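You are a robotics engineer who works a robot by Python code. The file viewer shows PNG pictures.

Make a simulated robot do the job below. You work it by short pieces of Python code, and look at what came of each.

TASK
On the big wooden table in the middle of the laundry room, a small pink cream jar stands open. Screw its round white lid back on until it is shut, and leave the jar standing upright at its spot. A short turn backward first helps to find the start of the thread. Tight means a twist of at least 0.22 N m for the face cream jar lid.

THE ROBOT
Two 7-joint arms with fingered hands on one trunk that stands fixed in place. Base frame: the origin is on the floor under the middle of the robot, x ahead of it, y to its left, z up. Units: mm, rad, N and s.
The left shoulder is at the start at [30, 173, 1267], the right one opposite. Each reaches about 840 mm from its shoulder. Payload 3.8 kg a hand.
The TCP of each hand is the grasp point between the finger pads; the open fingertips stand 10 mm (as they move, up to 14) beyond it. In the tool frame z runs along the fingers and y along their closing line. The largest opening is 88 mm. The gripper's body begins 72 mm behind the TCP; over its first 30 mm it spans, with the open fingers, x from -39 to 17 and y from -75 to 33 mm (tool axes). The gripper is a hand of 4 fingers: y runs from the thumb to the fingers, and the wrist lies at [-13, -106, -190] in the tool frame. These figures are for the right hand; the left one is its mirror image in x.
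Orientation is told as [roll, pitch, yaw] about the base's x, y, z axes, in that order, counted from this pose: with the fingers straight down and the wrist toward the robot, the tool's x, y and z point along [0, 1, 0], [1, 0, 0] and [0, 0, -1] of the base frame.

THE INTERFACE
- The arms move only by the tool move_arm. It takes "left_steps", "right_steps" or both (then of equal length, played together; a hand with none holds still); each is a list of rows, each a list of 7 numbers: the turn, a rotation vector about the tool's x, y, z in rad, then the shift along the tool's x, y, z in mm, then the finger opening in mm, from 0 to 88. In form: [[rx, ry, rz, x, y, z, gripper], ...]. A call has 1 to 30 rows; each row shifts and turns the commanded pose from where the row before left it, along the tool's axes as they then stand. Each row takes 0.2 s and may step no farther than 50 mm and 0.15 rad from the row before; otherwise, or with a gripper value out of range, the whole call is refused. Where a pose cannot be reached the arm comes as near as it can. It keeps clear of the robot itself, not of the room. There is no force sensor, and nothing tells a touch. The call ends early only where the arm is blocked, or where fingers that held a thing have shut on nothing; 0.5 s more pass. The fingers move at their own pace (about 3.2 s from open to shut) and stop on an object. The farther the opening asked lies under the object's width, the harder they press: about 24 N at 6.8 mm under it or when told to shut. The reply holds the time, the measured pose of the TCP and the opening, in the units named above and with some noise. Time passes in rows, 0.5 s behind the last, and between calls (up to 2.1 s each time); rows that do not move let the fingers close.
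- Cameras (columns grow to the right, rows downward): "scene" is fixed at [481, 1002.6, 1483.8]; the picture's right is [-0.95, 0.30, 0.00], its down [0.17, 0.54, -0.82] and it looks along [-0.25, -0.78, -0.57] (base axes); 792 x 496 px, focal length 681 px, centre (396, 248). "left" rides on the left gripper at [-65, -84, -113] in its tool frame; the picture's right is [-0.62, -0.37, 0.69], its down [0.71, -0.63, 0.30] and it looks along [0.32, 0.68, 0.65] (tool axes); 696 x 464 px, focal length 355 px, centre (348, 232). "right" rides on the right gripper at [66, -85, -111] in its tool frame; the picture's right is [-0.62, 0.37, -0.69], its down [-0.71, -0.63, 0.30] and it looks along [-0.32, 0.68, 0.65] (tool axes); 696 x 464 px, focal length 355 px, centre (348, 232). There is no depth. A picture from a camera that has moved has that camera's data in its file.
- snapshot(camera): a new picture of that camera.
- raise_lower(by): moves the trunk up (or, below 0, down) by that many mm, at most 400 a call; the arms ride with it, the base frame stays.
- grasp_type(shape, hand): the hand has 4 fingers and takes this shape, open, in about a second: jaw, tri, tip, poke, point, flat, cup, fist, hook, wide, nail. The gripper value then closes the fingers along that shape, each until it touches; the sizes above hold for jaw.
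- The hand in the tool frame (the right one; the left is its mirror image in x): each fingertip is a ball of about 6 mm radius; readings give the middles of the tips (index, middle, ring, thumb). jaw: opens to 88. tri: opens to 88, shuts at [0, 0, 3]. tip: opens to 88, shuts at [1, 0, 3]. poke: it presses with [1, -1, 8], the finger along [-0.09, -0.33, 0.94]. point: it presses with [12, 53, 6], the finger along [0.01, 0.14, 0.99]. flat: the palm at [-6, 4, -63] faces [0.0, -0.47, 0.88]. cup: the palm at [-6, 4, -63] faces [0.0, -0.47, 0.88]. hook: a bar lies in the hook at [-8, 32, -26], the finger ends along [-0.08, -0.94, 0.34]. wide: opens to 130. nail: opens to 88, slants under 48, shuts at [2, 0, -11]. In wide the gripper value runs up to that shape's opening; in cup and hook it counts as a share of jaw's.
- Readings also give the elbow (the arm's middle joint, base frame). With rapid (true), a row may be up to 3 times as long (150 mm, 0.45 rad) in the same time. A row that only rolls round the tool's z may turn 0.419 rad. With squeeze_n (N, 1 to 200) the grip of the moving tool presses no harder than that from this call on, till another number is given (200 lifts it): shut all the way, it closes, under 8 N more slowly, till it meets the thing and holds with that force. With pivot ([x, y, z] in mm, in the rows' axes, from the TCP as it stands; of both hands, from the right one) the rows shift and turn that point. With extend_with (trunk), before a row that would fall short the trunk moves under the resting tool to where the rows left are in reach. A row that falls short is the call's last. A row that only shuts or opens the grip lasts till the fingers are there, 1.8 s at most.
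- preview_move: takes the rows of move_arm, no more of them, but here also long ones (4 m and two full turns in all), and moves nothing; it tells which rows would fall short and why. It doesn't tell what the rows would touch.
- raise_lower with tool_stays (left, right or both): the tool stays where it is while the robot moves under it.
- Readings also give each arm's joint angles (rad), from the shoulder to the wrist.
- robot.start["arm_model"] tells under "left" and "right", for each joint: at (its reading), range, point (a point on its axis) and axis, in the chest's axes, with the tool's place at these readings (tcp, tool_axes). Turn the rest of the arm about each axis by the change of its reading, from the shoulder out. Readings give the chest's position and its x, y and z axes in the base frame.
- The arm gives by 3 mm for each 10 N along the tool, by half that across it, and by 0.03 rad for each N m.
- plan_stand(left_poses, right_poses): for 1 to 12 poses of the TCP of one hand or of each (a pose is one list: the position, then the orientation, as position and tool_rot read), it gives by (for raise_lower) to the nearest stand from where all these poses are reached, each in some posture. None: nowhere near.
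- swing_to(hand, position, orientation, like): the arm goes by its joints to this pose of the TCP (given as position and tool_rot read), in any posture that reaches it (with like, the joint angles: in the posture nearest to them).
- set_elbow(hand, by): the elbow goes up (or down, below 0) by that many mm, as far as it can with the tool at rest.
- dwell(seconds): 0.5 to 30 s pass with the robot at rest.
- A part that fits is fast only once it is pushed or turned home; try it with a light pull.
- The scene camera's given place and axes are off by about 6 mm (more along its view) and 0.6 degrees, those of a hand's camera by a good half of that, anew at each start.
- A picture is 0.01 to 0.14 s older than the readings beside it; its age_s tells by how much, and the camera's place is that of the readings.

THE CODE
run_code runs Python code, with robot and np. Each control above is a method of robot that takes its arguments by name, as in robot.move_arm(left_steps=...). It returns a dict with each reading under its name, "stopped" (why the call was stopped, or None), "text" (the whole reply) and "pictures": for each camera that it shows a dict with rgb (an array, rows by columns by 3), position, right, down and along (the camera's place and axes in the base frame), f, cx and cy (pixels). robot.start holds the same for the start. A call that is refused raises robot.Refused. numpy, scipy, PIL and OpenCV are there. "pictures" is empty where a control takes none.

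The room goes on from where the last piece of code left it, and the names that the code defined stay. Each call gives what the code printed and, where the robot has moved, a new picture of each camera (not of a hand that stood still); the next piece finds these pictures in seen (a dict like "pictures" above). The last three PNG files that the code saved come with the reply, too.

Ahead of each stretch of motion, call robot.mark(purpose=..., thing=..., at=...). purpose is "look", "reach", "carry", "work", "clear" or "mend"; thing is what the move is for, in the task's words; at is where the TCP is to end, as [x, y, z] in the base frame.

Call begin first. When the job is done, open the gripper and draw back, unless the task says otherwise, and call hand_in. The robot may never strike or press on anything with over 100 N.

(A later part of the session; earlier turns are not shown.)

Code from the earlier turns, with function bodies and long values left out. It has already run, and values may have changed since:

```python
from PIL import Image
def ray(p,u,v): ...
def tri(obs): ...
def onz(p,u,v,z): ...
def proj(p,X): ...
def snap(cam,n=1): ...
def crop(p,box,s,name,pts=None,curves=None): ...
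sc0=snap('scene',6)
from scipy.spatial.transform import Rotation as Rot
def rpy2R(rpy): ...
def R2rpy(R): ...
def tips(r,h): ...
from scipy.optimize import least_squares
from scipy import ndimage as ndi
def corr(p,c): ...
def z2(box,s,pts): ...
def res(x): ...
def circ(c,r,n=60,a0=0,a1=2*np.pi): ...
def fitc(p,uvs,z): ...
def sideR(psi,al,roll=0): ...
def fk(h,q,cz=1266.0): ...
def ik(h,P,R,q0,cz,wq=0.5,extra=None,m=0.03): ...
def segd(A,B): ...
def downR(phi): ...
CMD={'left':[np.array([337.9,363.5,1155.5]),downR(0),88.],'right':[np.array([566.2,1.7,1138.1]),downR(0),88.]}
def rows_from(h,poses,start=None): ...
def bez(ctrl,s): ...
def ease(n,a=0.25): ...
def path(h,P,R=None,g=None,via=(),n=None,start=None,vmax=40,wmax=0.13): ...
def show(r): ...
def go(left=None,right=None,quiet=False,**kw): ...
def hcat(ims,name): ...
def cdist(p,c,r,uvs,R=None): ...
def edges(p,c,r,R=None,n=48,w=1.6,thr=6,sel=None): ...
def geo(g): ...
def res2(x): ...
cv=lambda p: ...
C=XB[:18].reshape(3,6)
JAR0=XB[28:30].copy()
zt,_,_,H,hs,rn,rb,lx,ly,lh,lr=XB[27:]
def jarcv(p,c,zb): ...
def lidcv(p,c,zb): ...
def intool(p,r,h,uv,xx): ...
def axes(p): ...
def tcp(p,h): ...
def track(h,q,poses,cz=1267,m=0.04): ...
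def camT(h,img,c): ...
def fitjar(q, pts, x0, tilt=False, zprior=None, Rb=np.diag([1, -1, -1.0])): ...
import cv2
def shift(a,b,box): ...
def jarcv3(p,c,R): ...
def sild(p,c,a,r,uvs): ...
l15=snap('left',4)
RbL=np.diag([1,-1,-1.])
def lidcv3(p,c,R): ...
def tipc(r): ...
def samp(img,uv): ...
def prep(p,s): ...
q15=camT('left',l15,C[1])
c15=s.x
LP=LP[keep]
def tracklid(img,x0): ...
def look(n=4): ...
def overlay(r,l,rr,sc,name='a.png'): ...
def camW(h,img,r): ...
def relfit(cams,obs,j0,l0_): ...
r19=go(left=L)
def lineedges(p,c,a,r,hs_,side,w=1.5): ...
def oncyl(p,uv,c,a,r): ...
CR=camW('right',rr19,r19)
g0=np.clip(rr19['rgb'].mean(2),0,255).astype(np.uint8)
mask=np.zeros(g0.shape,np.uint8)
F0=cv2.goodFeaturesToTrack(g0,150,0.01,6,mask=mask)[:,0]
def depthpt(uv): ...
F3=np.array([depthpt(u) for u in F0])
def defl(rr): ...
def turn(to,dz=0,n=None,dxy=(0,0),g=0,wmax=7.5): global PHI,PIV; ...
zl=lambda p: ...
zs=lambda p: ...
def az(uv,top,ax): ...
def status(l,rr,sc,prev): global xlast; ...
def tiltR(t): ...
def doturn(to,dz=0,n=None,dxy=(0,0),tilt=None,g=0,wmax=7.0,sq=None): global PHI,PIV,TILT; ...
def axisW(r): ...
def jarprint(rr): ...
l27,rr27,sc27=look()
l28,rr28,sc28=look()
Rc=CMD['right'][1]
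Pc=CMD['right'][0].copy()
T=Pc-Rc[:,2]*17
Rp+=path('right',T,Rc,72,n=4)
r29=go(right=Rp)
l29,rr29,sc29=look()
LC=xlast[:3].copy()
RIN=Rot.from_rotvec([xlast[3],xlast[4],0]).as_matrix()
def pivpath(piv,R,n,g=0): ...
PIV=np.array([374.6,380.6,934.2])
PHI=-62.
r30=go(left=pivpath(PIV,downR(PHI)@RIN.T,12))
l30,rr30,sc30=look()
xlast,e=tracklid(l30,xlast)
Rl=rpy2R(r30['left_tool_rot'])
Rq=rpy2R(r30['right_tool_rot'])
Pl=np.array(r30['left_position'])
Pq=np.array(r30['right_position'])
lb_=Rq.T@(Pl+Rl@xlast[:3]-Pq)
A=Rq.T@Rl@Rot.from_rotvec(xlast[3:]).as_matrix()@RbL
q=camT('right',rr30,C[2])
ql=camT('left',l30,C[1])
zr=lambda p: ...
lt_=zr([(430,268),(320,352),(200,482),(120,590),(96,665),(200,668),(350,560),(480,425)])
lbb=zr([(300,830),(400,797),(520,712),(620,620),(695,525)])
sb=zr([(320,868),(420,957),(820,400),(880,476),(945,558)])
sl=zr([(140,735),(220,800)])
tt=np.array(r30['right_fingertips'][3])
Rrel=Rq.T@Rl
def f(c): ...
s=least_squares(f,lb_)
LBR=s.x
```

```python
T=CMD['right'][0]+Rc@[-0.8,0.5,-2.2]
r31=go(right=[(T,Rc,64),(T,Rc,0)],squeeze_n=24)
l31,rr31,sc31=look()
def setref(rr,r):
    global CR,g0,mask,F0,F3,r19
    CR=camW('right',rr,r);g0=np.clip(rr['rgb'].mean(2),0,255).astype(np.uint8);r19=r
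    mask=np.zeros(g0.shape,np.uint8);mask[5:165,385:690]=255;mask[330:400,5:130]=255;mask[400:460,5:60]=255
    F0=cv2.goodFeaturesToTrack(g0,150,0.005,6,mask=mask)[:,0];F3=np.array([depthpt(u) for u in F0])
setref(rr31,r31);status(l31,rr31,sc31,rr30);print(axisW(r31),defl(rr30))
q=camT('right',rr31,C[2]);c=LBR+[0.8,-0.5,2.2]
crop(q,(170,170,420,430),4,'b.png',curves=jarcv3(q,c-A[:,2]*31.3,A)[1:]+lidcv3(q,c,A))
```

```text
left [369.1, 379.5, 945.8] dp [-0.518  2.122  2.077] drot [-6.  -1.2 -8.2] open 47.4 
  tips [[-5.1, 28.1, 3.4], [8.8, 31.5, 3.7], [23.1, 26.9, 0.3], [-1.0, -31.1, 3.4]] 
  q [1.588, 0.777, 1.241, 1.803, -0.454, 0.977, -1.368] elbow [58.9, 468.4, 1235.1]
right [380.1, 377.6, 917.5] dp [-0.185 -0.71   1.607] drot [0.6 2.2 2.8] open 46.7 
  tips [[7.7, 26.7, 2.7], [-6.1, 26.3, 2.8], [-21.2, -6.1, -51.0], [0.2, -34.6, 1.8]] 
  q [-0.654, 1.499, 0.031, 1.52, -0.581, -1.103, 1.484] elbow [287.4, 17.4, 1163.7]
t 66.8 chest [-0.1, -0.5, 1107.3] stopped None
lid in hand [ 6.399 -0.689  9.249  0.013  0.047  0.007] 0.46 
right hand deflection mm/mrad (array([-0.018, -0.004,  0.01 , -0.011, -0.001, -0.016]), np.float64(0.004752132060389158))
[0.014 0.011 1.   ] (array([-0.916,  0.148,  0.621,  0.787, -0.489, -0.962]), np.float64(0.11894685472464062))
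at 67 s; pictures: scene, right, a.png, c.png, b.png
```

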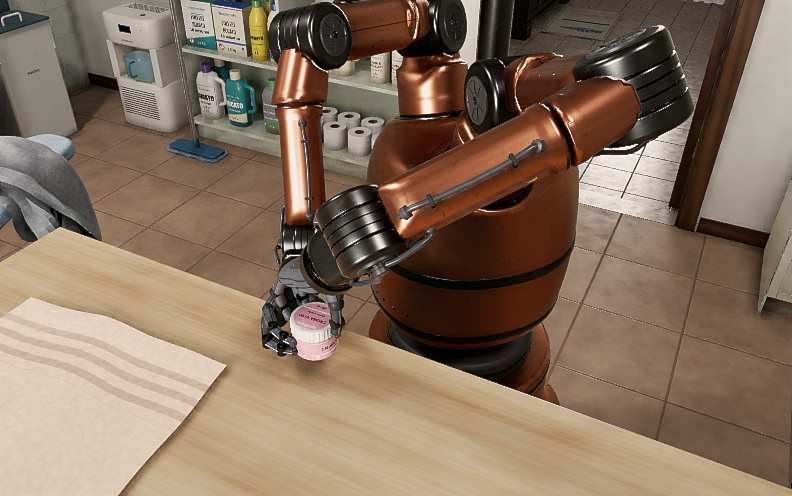

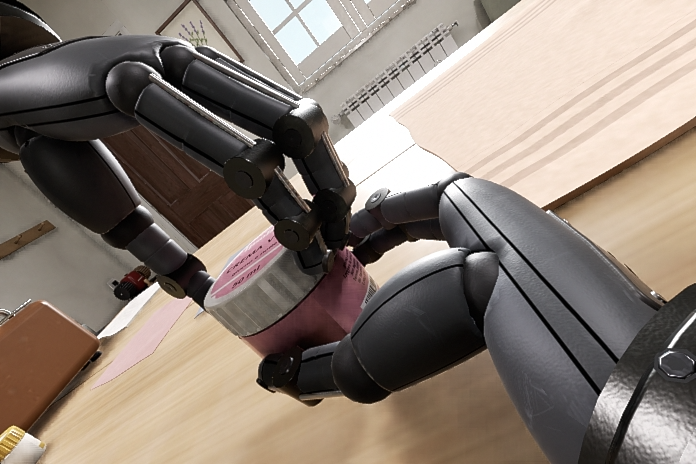

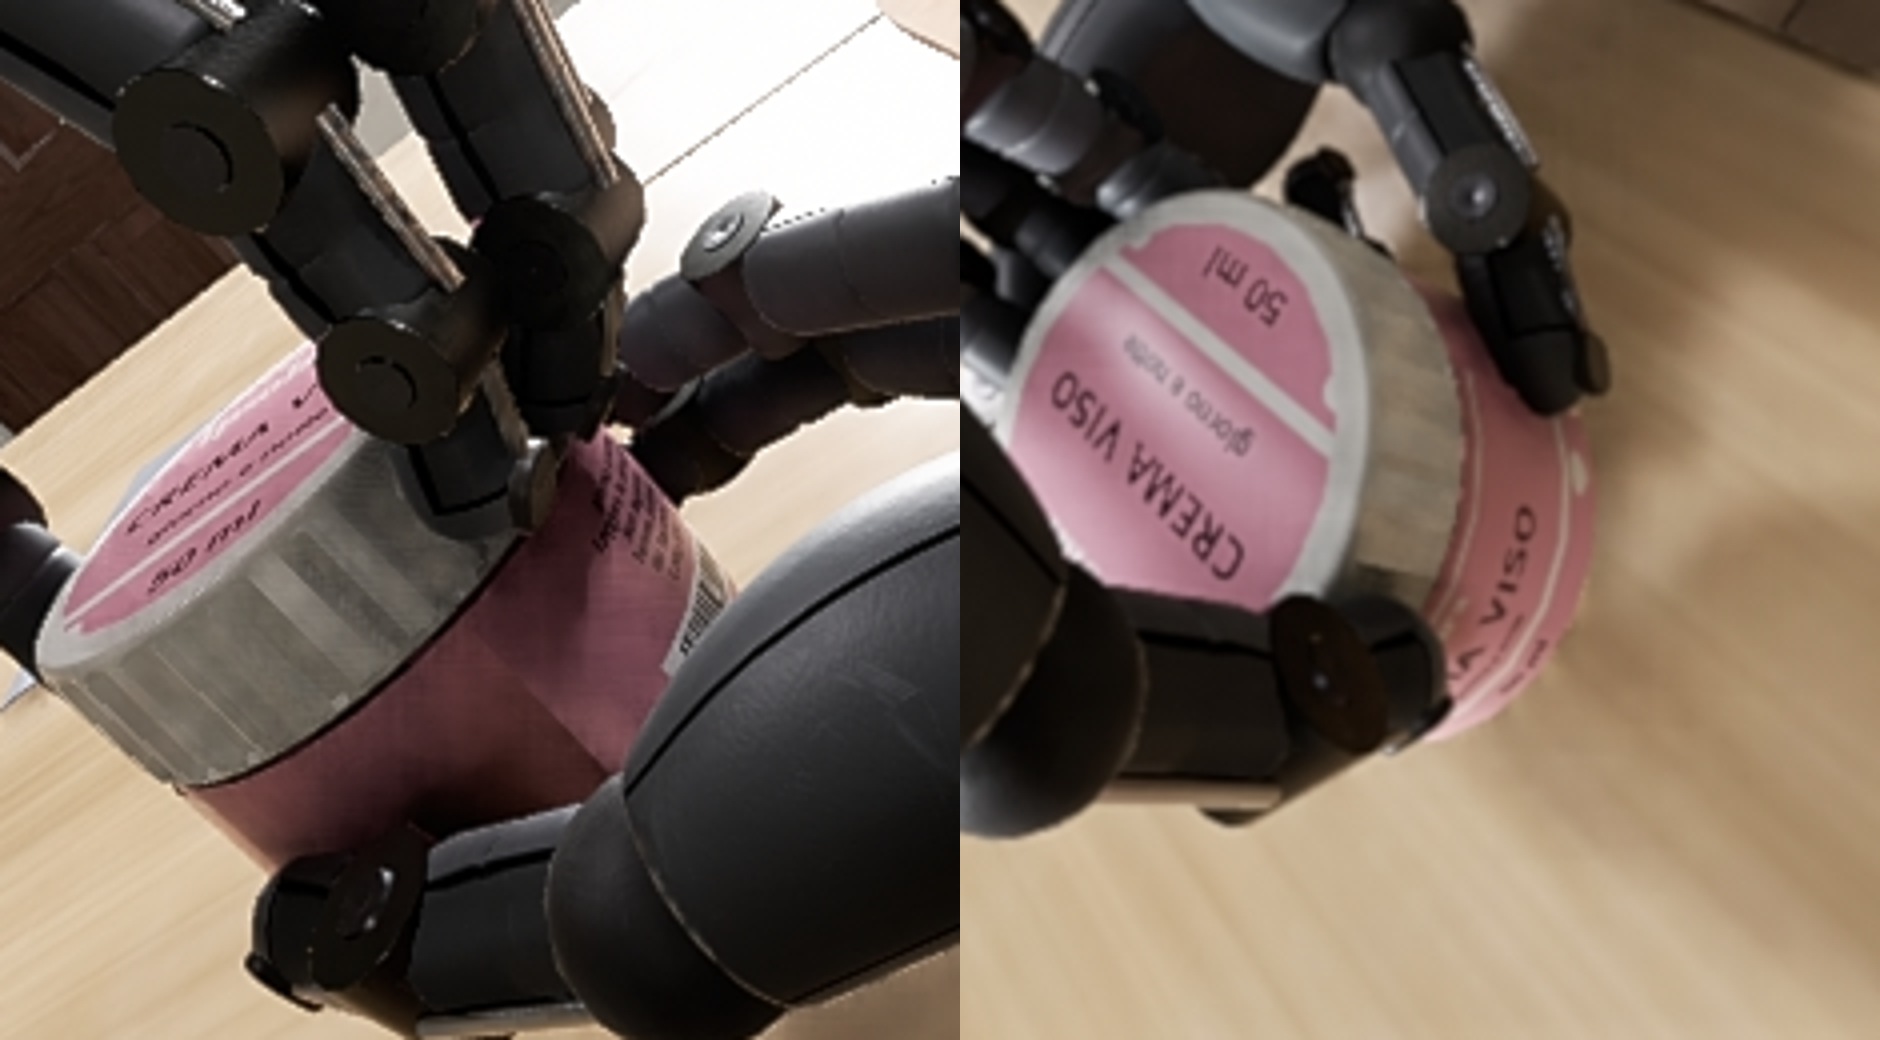

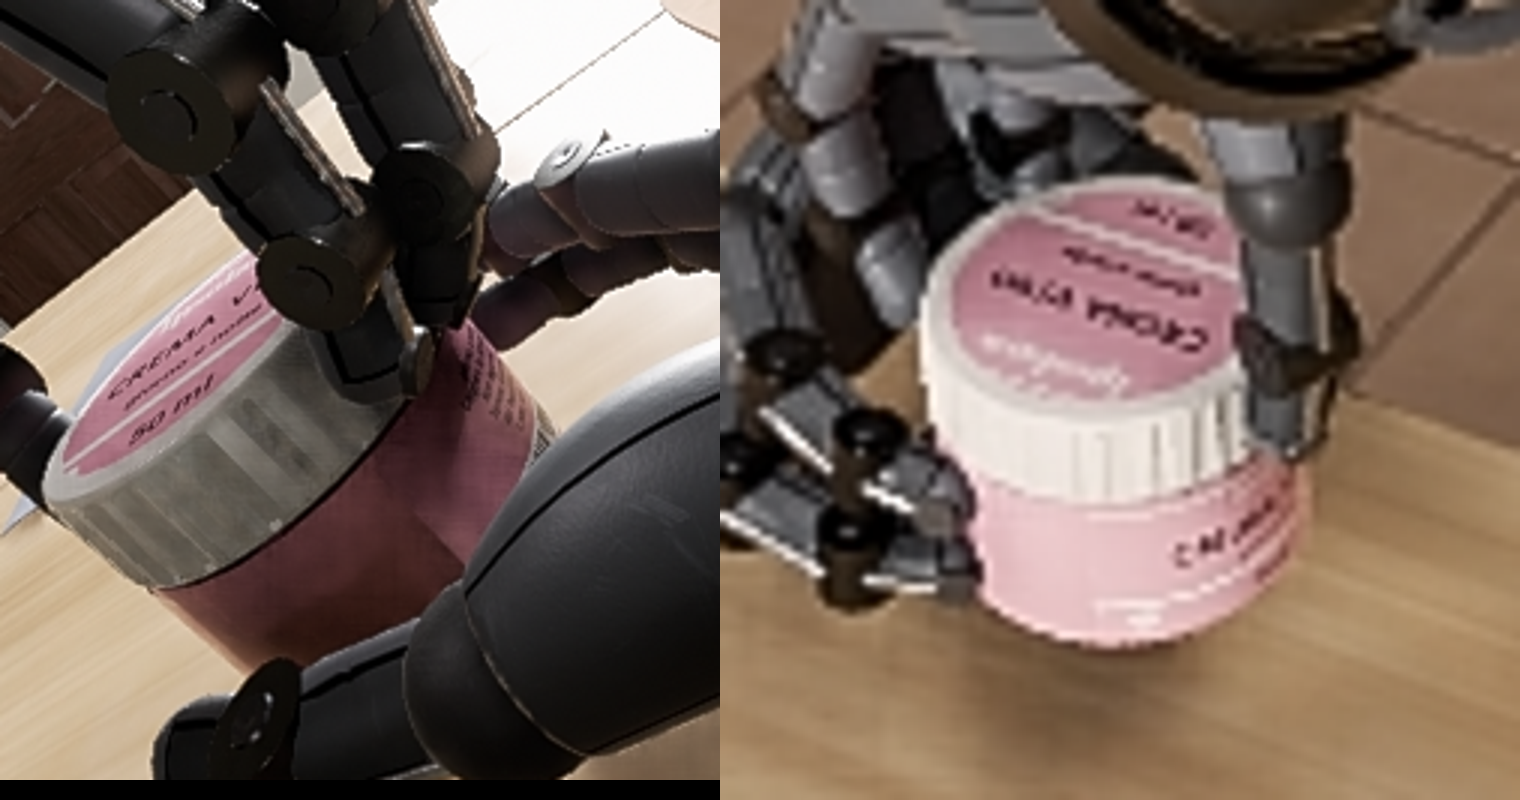

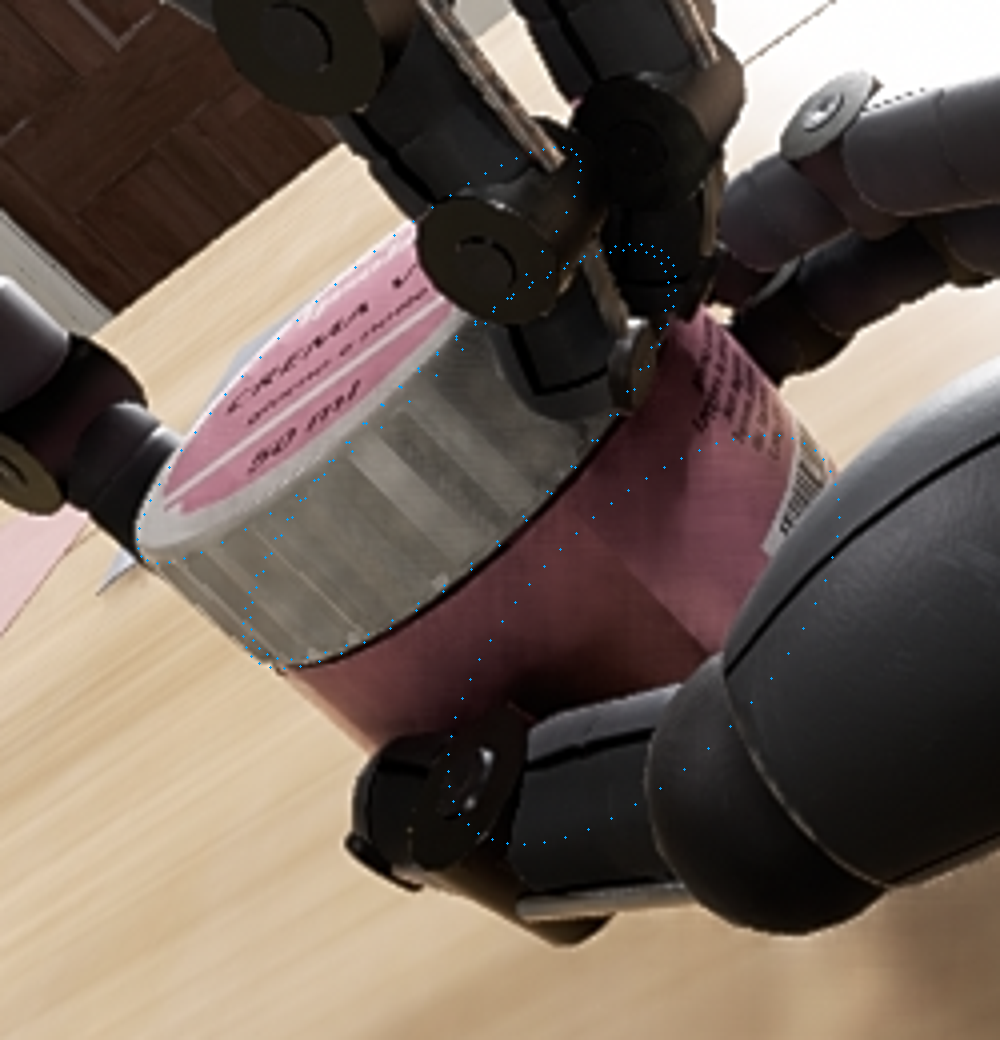

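```python
def strip(l,x):
    ql=camT('left',l,C[1]);a=np.radians(np.arange(150,250,.25));hh=np.arange(1,30,.25);AA,HH=np.meshgrid(a,hh)
    X=np.stack([27.55*np.cos(AA).ravel(),27.55*np.sin(AA).ravel(),HH.ravel()],1)@Rot.from_rotvec(x[3:]).as_matrix().T+x[:3]
    uv=proj(ql,X);return np.stack([samp(l['rgb'][...,k].astype(float),uv).reshape(AA.shape) for k in range(3)],2)
def strips(ls,name):
    im=np.concatenate([strip(l,tracklid(l,[6,-.6,9.2,0,0,-.03])[0]) for l in ls],0);Image.fromarray(np.clip(im,0,255).astype(np.uint8)).resize((1200,im.shape[0]*2)).save(name)
robot.mark(purpose='work',thing='round white lid',at=CMD['left'][0].tolist())
PHI=-74.
r32=go(left=pivpath(PIV,downR(PHI)@RIN.T,4))
l32,rr32,sc32=look();status(l32,rr32,sc32,rr31);print(axisW(r32));strips([l27,l29,l31,l32],'b.png')
```

```text
left [369.0, 379.8, 945.1] dp [-0.057  1.315  1.377] drot [-4.7 -4.7 11.3] open 47.0 
  tips [[-3.2, 29.9, 3.4], [8.8, 31.5, 3.7], [23.4, 26.1, 0.1], [-2.3, -31.1, 2.9]] 
  q [1.525, 0.82, 1.234, 1.724, -0.482, 1.129, -1.491] elbow [74.9, 475.5, 1221.5]
right [380.0, 377.8, 917.6] dp [-0.285 -0.51   1.707] drot [  2.2   0.6 -11.2] open 46.6 
  tips [[7.6, 24.3, 3.3], [-5.8, 25.1, 2.2], [-20.4, -4.1, -54.8], [-0.3, -35.2, 2.3]] 
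  q [-0.658, 1.499, 0.035, 1.525, -0.562, -1.107, 1.471] elbow [285.4, 18.9, 1164.1]
t 68.7 chest [-0.1, -0.5, 1107.3] stopped None
lid in hand [ 8.26   4.704 14.983  0.035 -0.203  0.05 ] 1.2 
right hand deflection mm/mrad (array([ -2.014,  -0.025,   1.216,  -1.172,  -0.582, -13.568]), np.float64(0.16370175146244037))
[0.254 0.05  0.966]
at 69 s; pictures: scene, left, a.png, c.png, b.png
```

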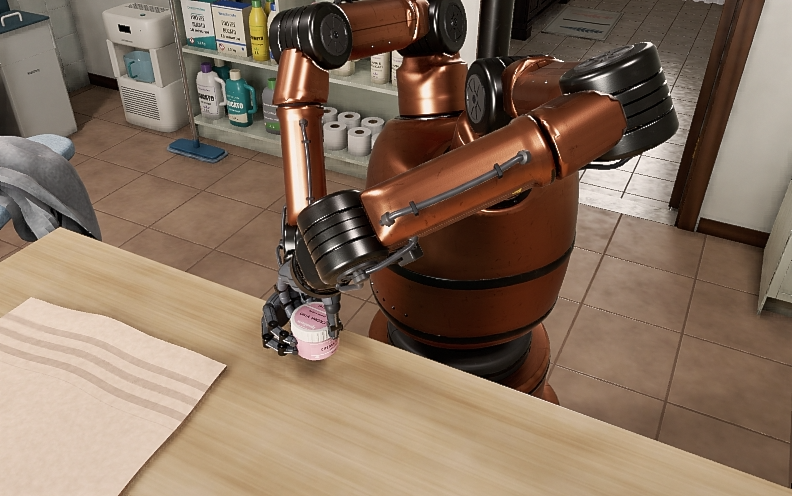

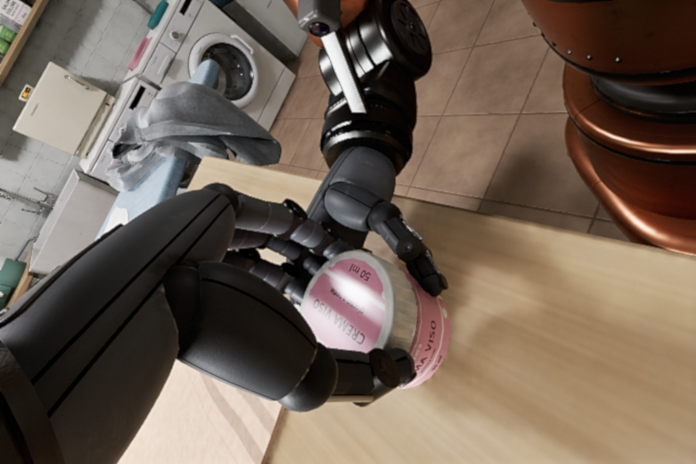

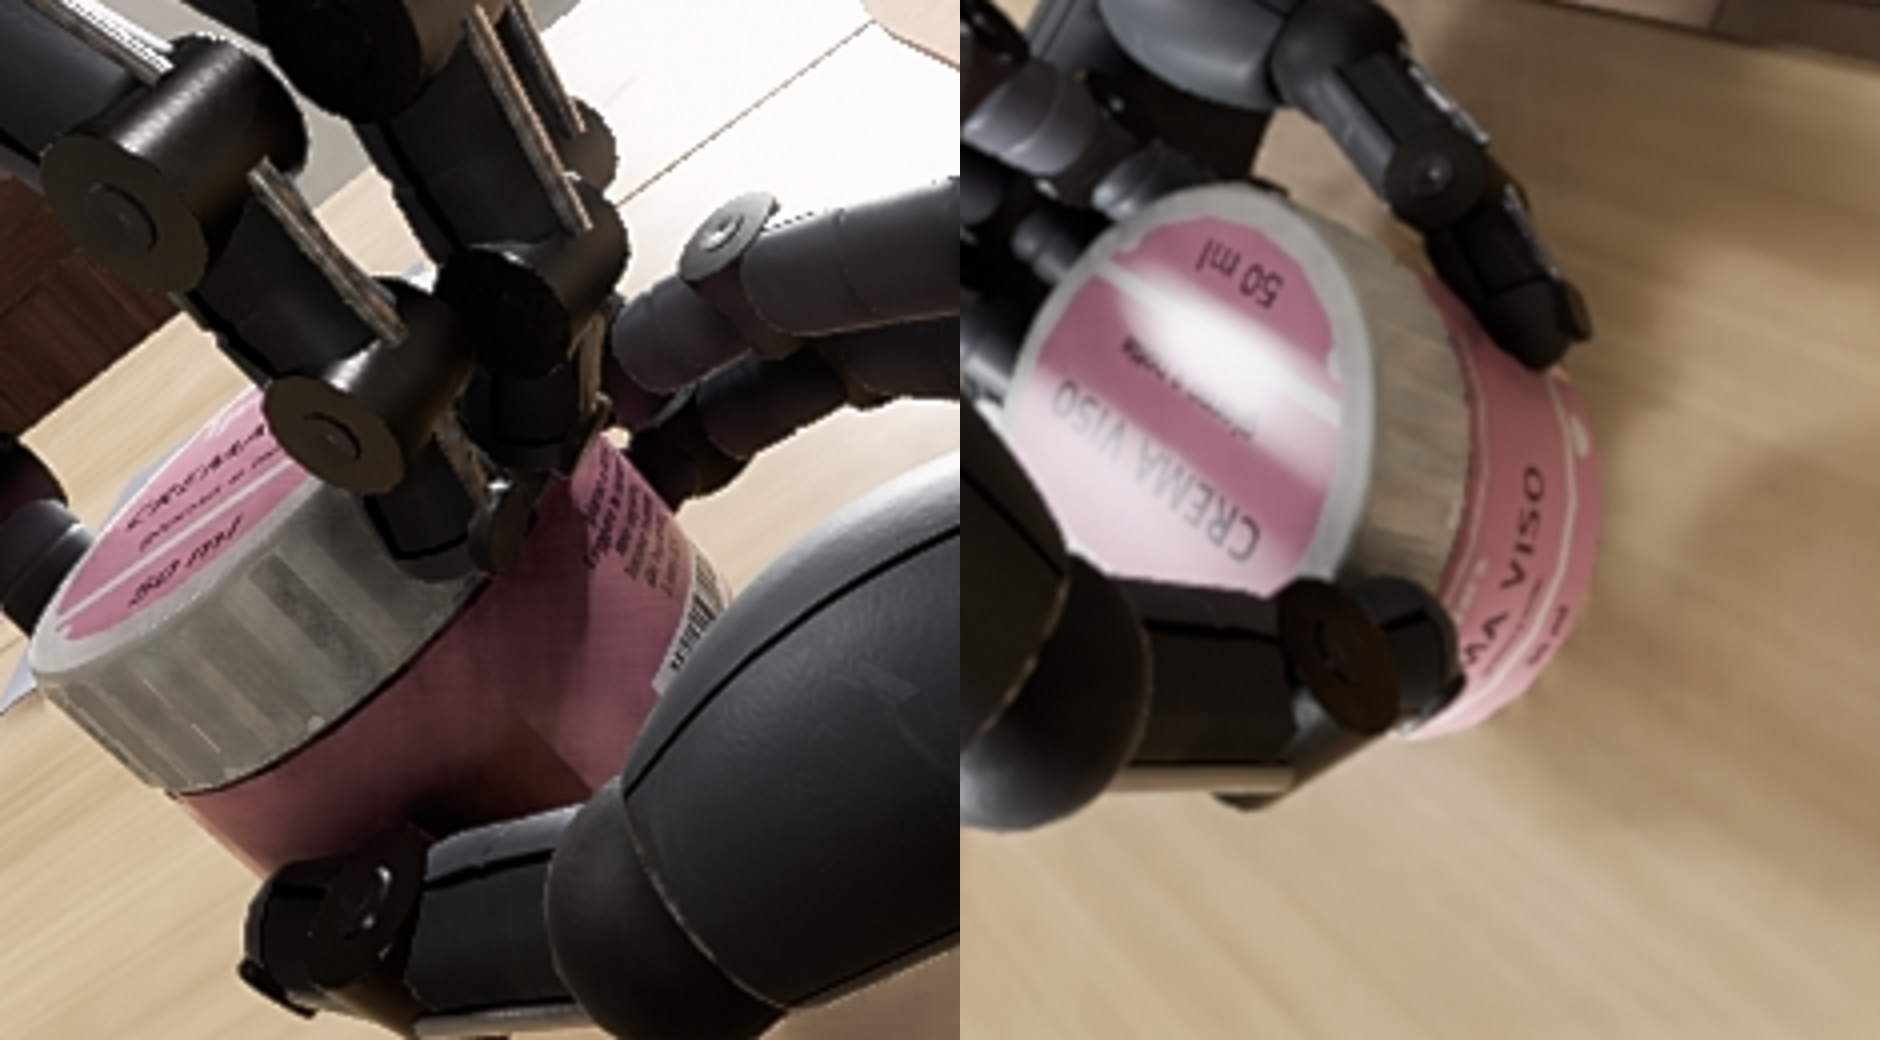

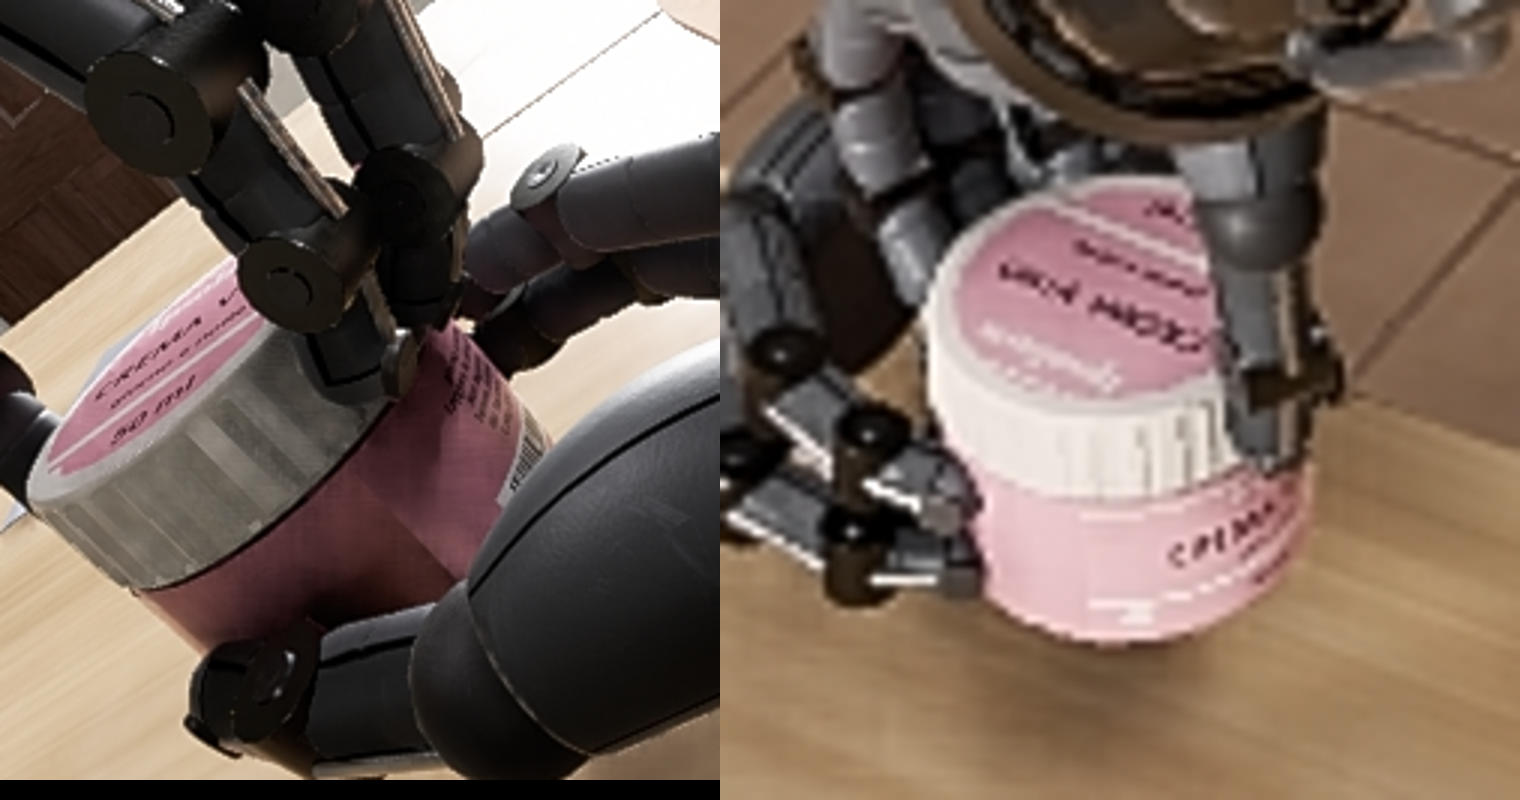

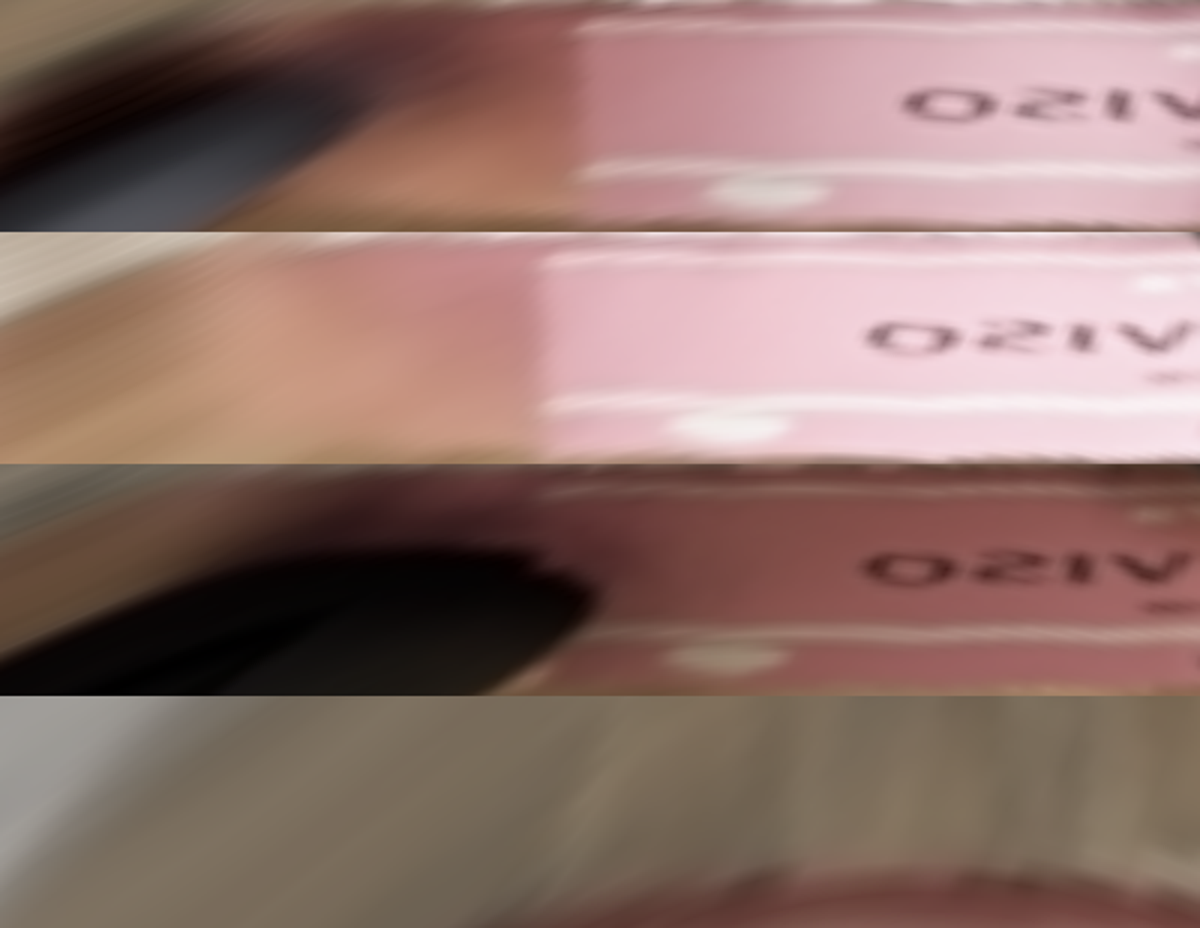

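```python
def prep2(p,s):
    g=np.log(p['rgb'][...,1].astype(float)+20);d=ndi.gaussian_filter(g,s)-ndi.gaussian_filter(g,s*2);return d/np.sqrt(ndi.gaussian_filter(d*d,5)+1e-4)
REF2={s_:samp(prep2(l15,s_),proj(q15,LP+c15)) for s_ in (1.6,.8)}
def tracklid2(img,x0):
    qq=camT('left',img,C[1]);x=np.array(x0,float)
    for s_ in (1.6,.8):
        I=prep2(img,s_);a=REF2[s_]
        s=least_squares(lambda x:np.r_[samp(I,proj(qq,LP@Rot.from_rotvec(x[3:]).as_matrix().T+x[:3]))-a,(x[3:5]-x0[3:5])*(300 if s_>1 else 10),(x[2]-x0[2])*3],x,x_scale=[1,1,1,.03,.03,.03],loss='soft_l1',f_scale=.5);x=s.x
    return x,np.std(s.fun)
xs=[tracklid2(l,np.array(x0)) for l,x0 in ((l27,[5.2,-.5,9.3,0,.037,-.067]),(l31,[6.4,-.7,9.2,.01,.05,0]),(l32,[5.5,-.5,9.3,0,.04,-.07]))];print(xs)
im=np.concatenate([strip(l,x[0]) for l,x in zip((l27,l31,l32),xs)],0);Image.fromarray(np.clip(im,0,255).astype(np.uint8)).resize((1200,im.shape[0]*2)).save('b.png')
xlast=xs[2][0]
# facing of the jar: white dot on its label, at the start and now
def azS(p,uv,c):
    X=oncyl(p,uv,np.array([*c,0.]),np.array([0,0,1.]),27.55);return np.degrees(np.arctan2(X[1]-c[1],X[0]-c[0]))
print(azS(corr(sc0,C[0]),(410+1345/7,395+468/7),JAR0),azS(corr(sc32,C[0]),(265+(1138-720)/8,280+617/8),(375,381)))
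for ph in (-60,-80):
    R=downR(ph)@RIN.T;print(robot.preview_move(left_steps=rows_from('left',[(np.r_[JAR0,zt+50]-R@LC,R,0),(np.r_[JAR0,zt+30]-R@LC,R,0),(np.r_[JAR0,zt+150]-R@LC,R,0)]))['text'])
```

```text
[(array([ 5.107, -0.672,  9.229, -0.001,  0.039, -0.068]), np.float64(0.19263505315491983)), (array([ 6.261, -0.84 ,  9.037,  0.012,  0.046,  0.007]), np.float64(0.24229962802617025)), (array([ 5.301, -0.76 ,  9.089,  0.008,  0.044, -0.092]), np.float64(0.6304858517085741))]
83.40417094893083 83.40798474386926
every row is in reach
left fingertips at the last pose, as now bent (base frame): [[112.0, 562.0, 1019.0], [124.0, 567.0, 1019.0], [133.0, 579.0, 1021.0], [83.0, 616.0, 1019.0]]
every row is in reach
left fingertips at the last pose, as now bent (base frame): [[100.0, 562.0, 1019.0], [114.0, 562.0, 1019.0], [126.0, 571.0, 1021.0], [92.0, 622.0, 1019.0]]
at 69 s; pictures: scene, b.png
```

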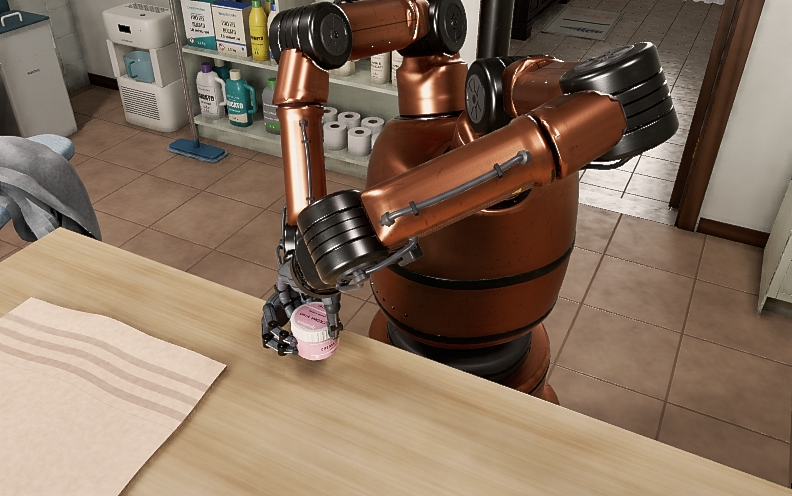

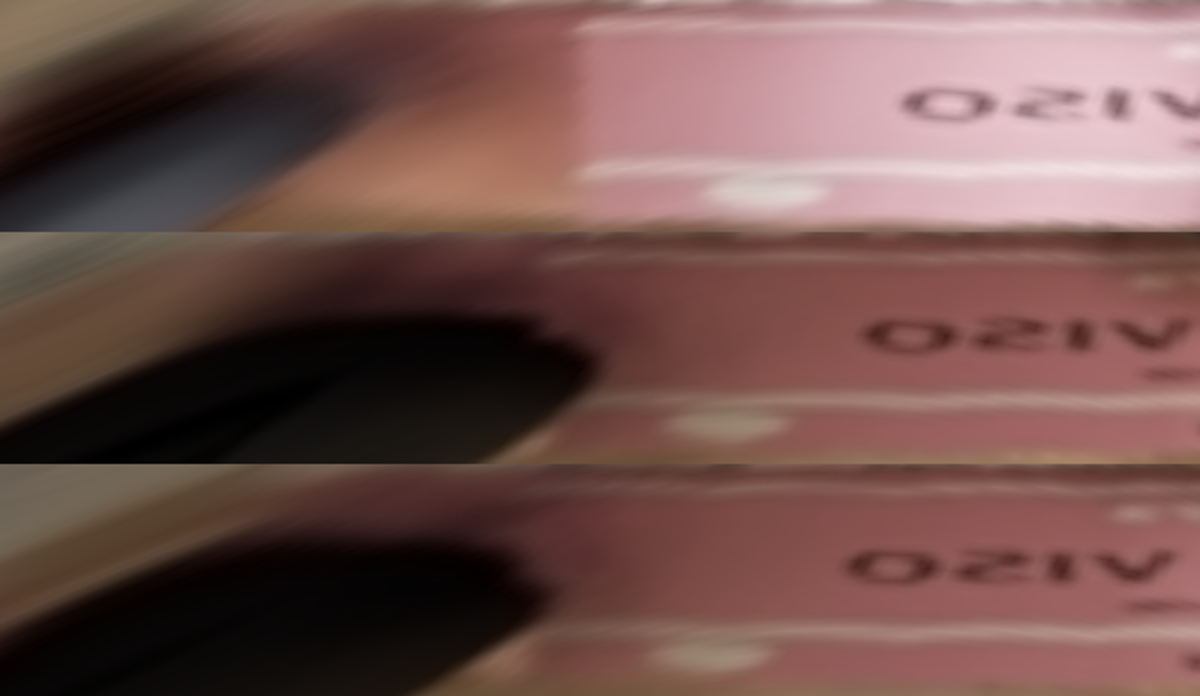

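```python
Pc=CMD['right'][0].copy();TRb=Pc-Rc[:,2]*100+[0,0,50]
robot.mark(purpose='clear',thing='pink cream jar',at=TRb.tolist())
r33=go(right=[(Pc,Rc,76)])
l33=snap('left',3);xlast,e=tracklid2(l33,np.array([6.3,-.7,9.1,.01,.05,-.02]));print(xlast,e)
assert abs(xlast[0]-6.3)<2 and abs(xlast[2]-9.1)<1.5 and r33['left_opening']>44 and e<.8
LC=xlast[:3].copy();RIN=Rot.from_rotvec([xlast[3],xlast[4],0]).as_matrix()
PHI=-69.;R=downR(PHI)@RIN.T;PIV=np.r_[JAR0+[0.5,0.5],zt+31.3+9]
robot.mark(purpose='carry',thing='pink cream jar',at=(PIV-[0,0,9]-R@LC).tolist())
L=[tuple(CMD['left'])]+pivpath(PIV,R,20)
r34=go(left=L,right=path('right',TRb,Rc,76,via=[Pc-Rc[:,2]*70],n=8))
l34=snap('left',4);sc34=snap('scene',4);xlast,e=tracklid2(l34,xlast);print(xlast,e,axisW(r34))
Rl=rpy2R(r34['left_tool_rot']);c=Rl@xlast[:3]+r34['left_position'];print(c)
ps=corr(sc34,C[0]);crop(ps,(540,370,660,480),8,'a.png',curves=jarcv3(ps,c-[0,0,31.3],np.eye(3))[1:]+lidcv3(ps,c,np.eye(3)))
```

```text
left [369.4, 380.3, 945.4] dp [0.343 1.815 1.677] drot [-3.6 -1.3 -0.8] open 47.0 
  tips [[-5.1, 28.0, 3.3], [9.0, 31.3, 4.5], [22.1, 29.4, -0.2], [3.3, -32.3, 1.8]] 
  q [1.517, 0.824, 1.232, 1.714, -0.485, 1.145, -1.497] elbow [76.9, 472.3, 1221.6]
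right [380.0, 377.5, 917.6] dp [-0.285 -0.81   1.707] drot [ 1.9  1.5 -0.2] open 78.3 
  tips [[6.9, 43.9, 3.9], [-7.1, 43.8, 2.8], [-21.1, -5.7, -46.5], [0.6, -44.8, 3.3]] 
  q [-0.654, 1.497, 0.031, 1.522, -0.579, -1.103, 1.482] elbow [285.7, 18.0, 1164.4]
t 70.0 chest [-0.1, -0.5, 1107.3] stopped None
[ 7.809 -1.286  8.573  0.022  0.057  0.067] 0.5501959597072915
left [99.4, 590.5, 912.4] dp [0.222 1.258 1.886] drot [ 0.6  1.5 -1.4] open 46.3 
  tips [[-4.5, 29.0, 2.8], [9.1, 31.4, 2.6], [23.4, 26.8, 0.1], [-0.7, -30.7, 1.7]] 
  q [2.114, 0.937, 1.26, 1.339, -0.559, 1.593, -2.149] elbow [-79.5, 463.4, 1195.5]
right [411.0, 282.9, 969.6] dp [-0.178 -0.33   1.399] drot [ 1.9  1.5 -0.2] open 77.1 
  tips [[6.9, 43.9, 3.9], [-7.1, 43.8, 2.8], [-22.0, -5.5, -44.9], [0.6, -44.8, 3.3]] 
  q [-0.532, 1.237, -0.056, 1.801, -0.744, -1.182, 1.555] elbow [303.7, -49.1, 1229.0]
t 74.8 chest [-0.2, -0.4, 1106.6] stopped None
[ 6.444 -1.251  8.666  0.022  0.045 -0.009] 0.4165470601830306 [0.013 0.004 1.   ]
[104.558 593.612 903.351]
at 75 s; pictures: scene, right, left, a.png
```

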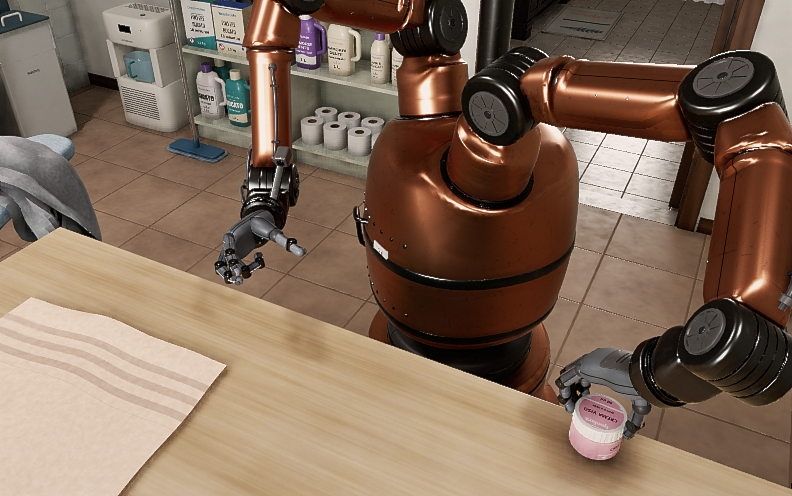

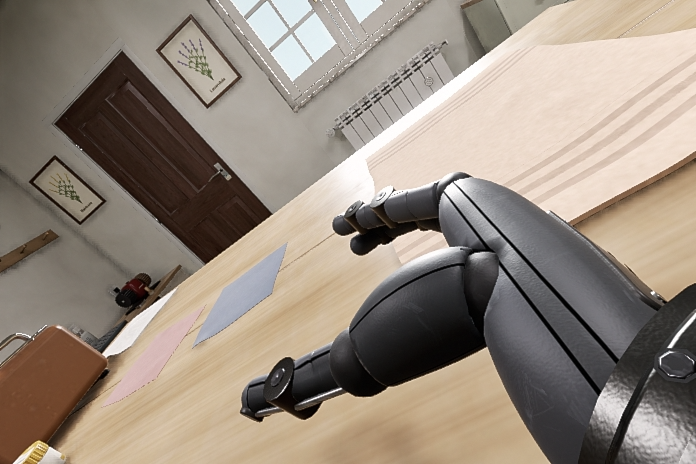

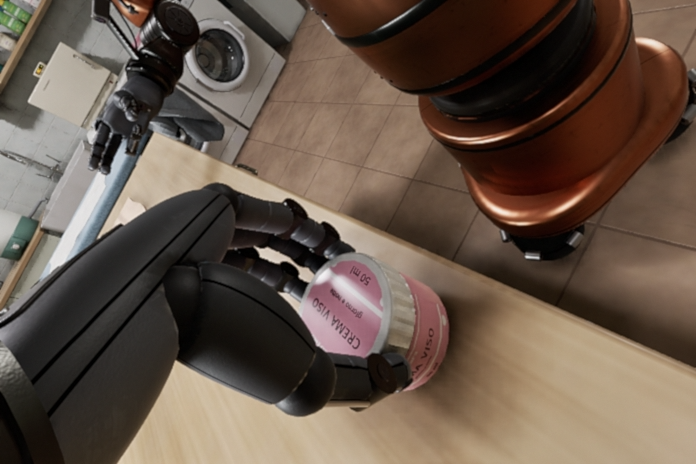

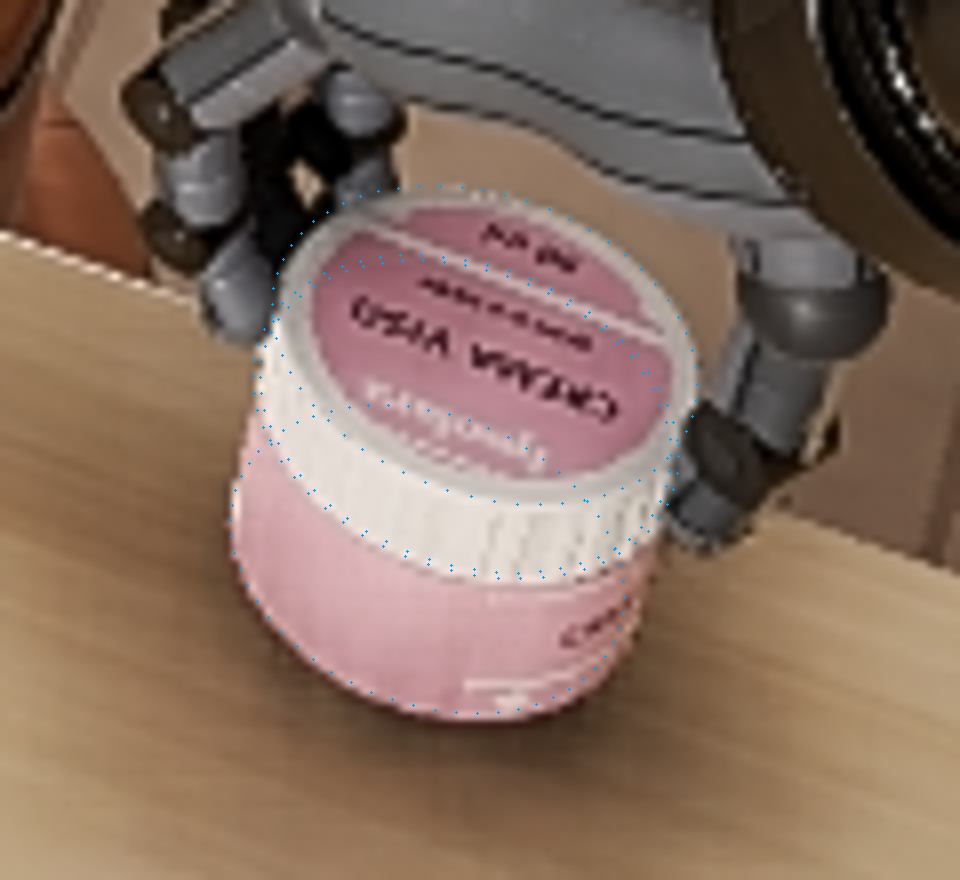

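```python
r35=go(left=path('left',CMD['left'][0]+[0.5,-0.3,-11.2],n=5))
l35=snap('left',4);sc35=snap('scene',5);print(tracklid2(l35,xlast))
cvb=[proj(corr(sc0,C[0]),circ([*JAR0,zt+1.5],rb-.5))]
hcat([crop(sc0,(550,380,650,480),8,None,curves=cvb),crop(sc35,(550,380,650,480),8,None,curves=cvb)],'a.png')
```

```text
left [99.4, 589.0, 903.0] dp [-0.278  0.058  3.686] drot [1.2 2.8 0.6] open 46.1 
  tips [[-4.5, 29.0, 2.8], [9.1, 31.4, 2.6], [23.4, 26.8, 0.1], [-0.7, -30.7, 1.7]] 
  q [2.107, 0.951, 1.246, 1.342, -0.567, 1.576, -2.15] elbow [-78.7, 470.0, 1188.4]
right [410.9, 282.6, 969.8] dp [-0.278 -0.63   1.599] drot [ 1.9  1.5 -0.2] open 77.1 
  tips [[6.9, 43.9, 3.9], [-7.1, 43.8, 2.8], [-22.0, -5.5, -44.9], [0.6, -44.8, 3.3]] 
  q [-0.532, 1.237, -0.056, 1.801, -0.744, -1.182, 1.555] elbow [303.7, -49.1, 1229.0]
t 76.1 chest [-0.3, -0.8, 1106.7] stopped None
(array([ 6.523, -1.224,  8.241,  0.024,  0.058, -0.01 ]), np.float64(0.44484343066938503))
at 76 s; pictures: scene, left, a.png
```

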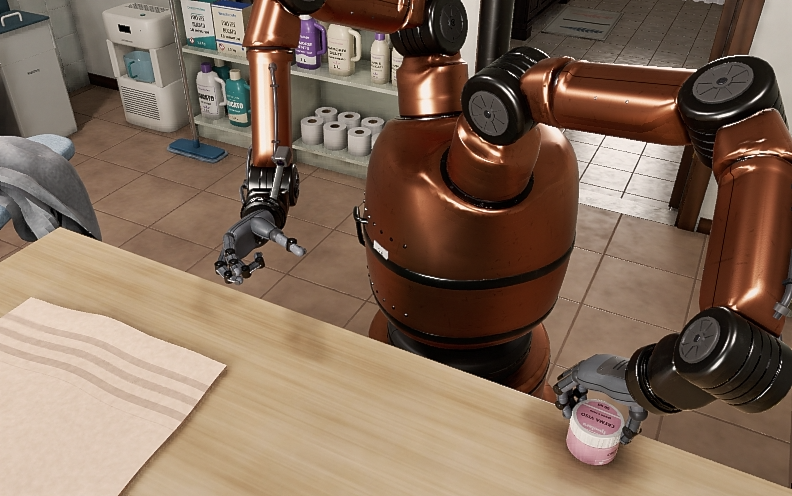

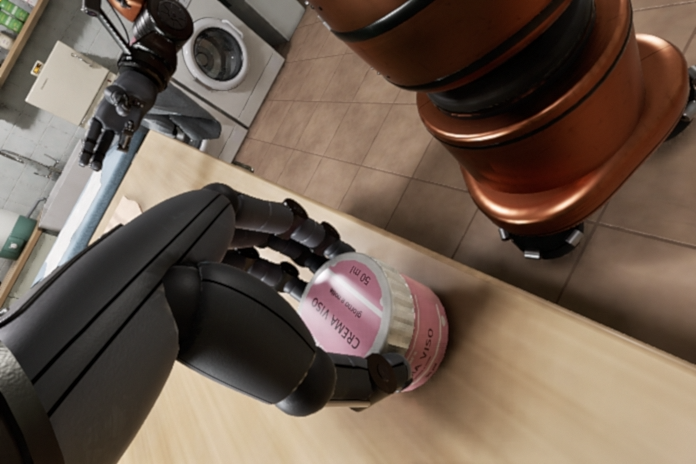

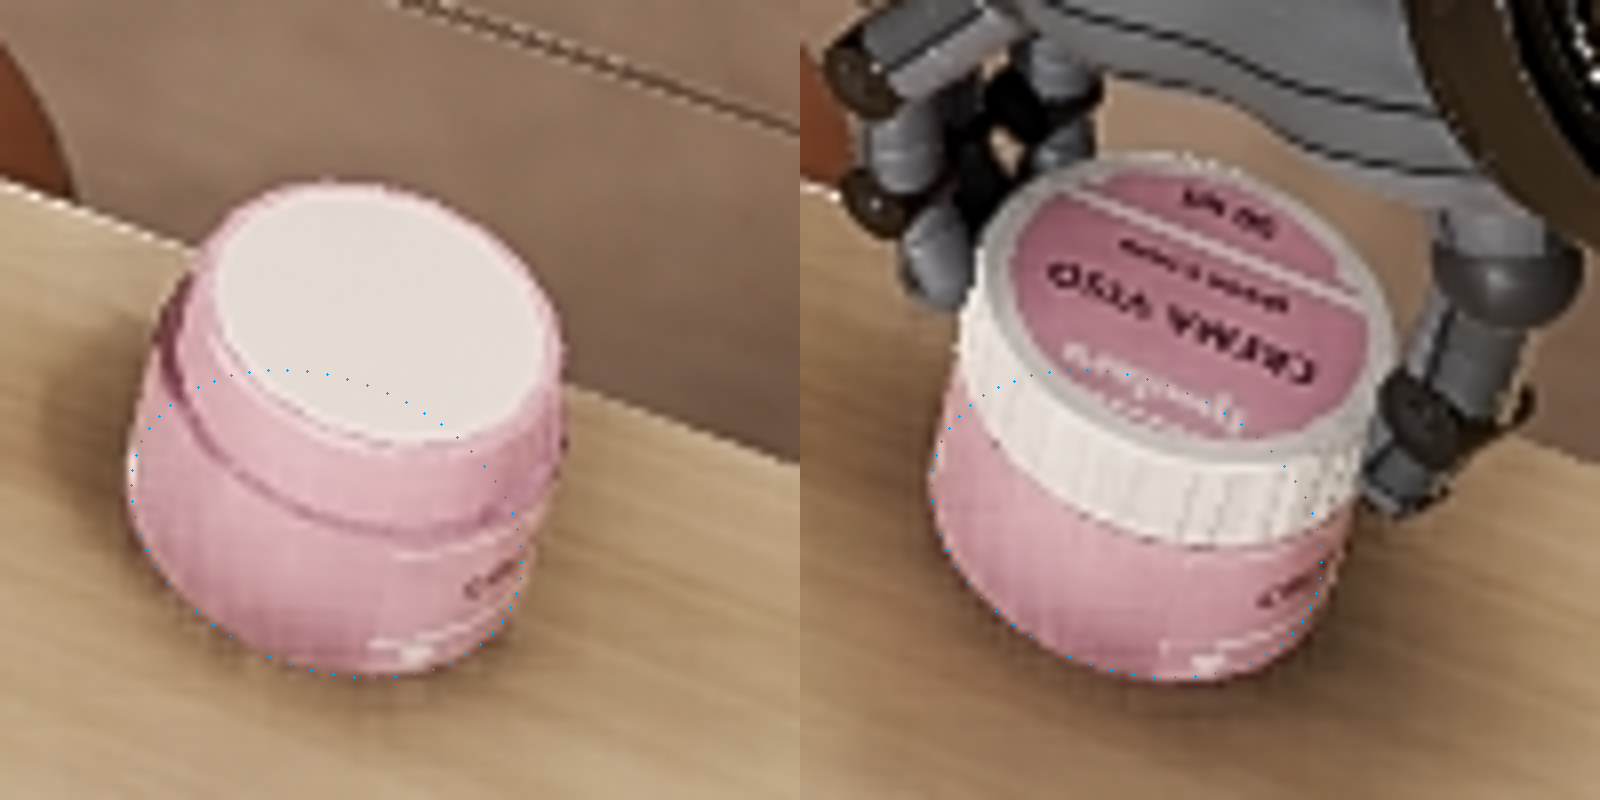

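```python
P,R,_=CMD['left'];T=P+[0,0,130]
robot.mark(purpose='clear',thing='pink cream jar',at=T.tolist())
r36=go(left=[(P,R,80)]+path('left',T,R,80,n=7))
l36=snap('left',4);sc36=snap('scene',5)
hcat([crop(sc0,(550,380,650,480),8,None,curves=cvb),crop(sc36,(550,380,650,480),8,None,curves=cvb)],'a.png')
crop(l36,(420,270,580,410),6,'b.png')
```

```text
left [100.4, 589.3, 1031.1] dp [0.722 0.358 1.786] drot [1.2 2.8 0.6] open 80.5 
  tips [[-5.2, 45.1, 3.6], [9.3, 45.9, 3.1], [22.8, 46.4, 0.3], [-1.4, -47.3, 2.0]] 
  q [2.182, 0.756, 1.389, 1.278, -0.417, 1.787, -2.11] elbow [-69.2, 443.0, 1253.8]
right [411.0, 282.7, 969.6] dp [-0.178 -0.53   1.399] drot [ 1.9  1.5 -0.2] open 77.1 
  tips [[6.9, 43.9, 3.9], [-7.1, 43.8, 2.8], [-22.0, -5.5, -44.9], [0.6, -44.8, 3.3]] 
  q [-0.532, 1.241, -0.056, 1.799, -0.744, -1.182, 1.555] elbow [303.7, -49.1, 1229.0]
t 79.0 chest [1.2, 1.4, 1108.0] stopped None
at 79 s; pictures: scene, left, a.png, b.png
```

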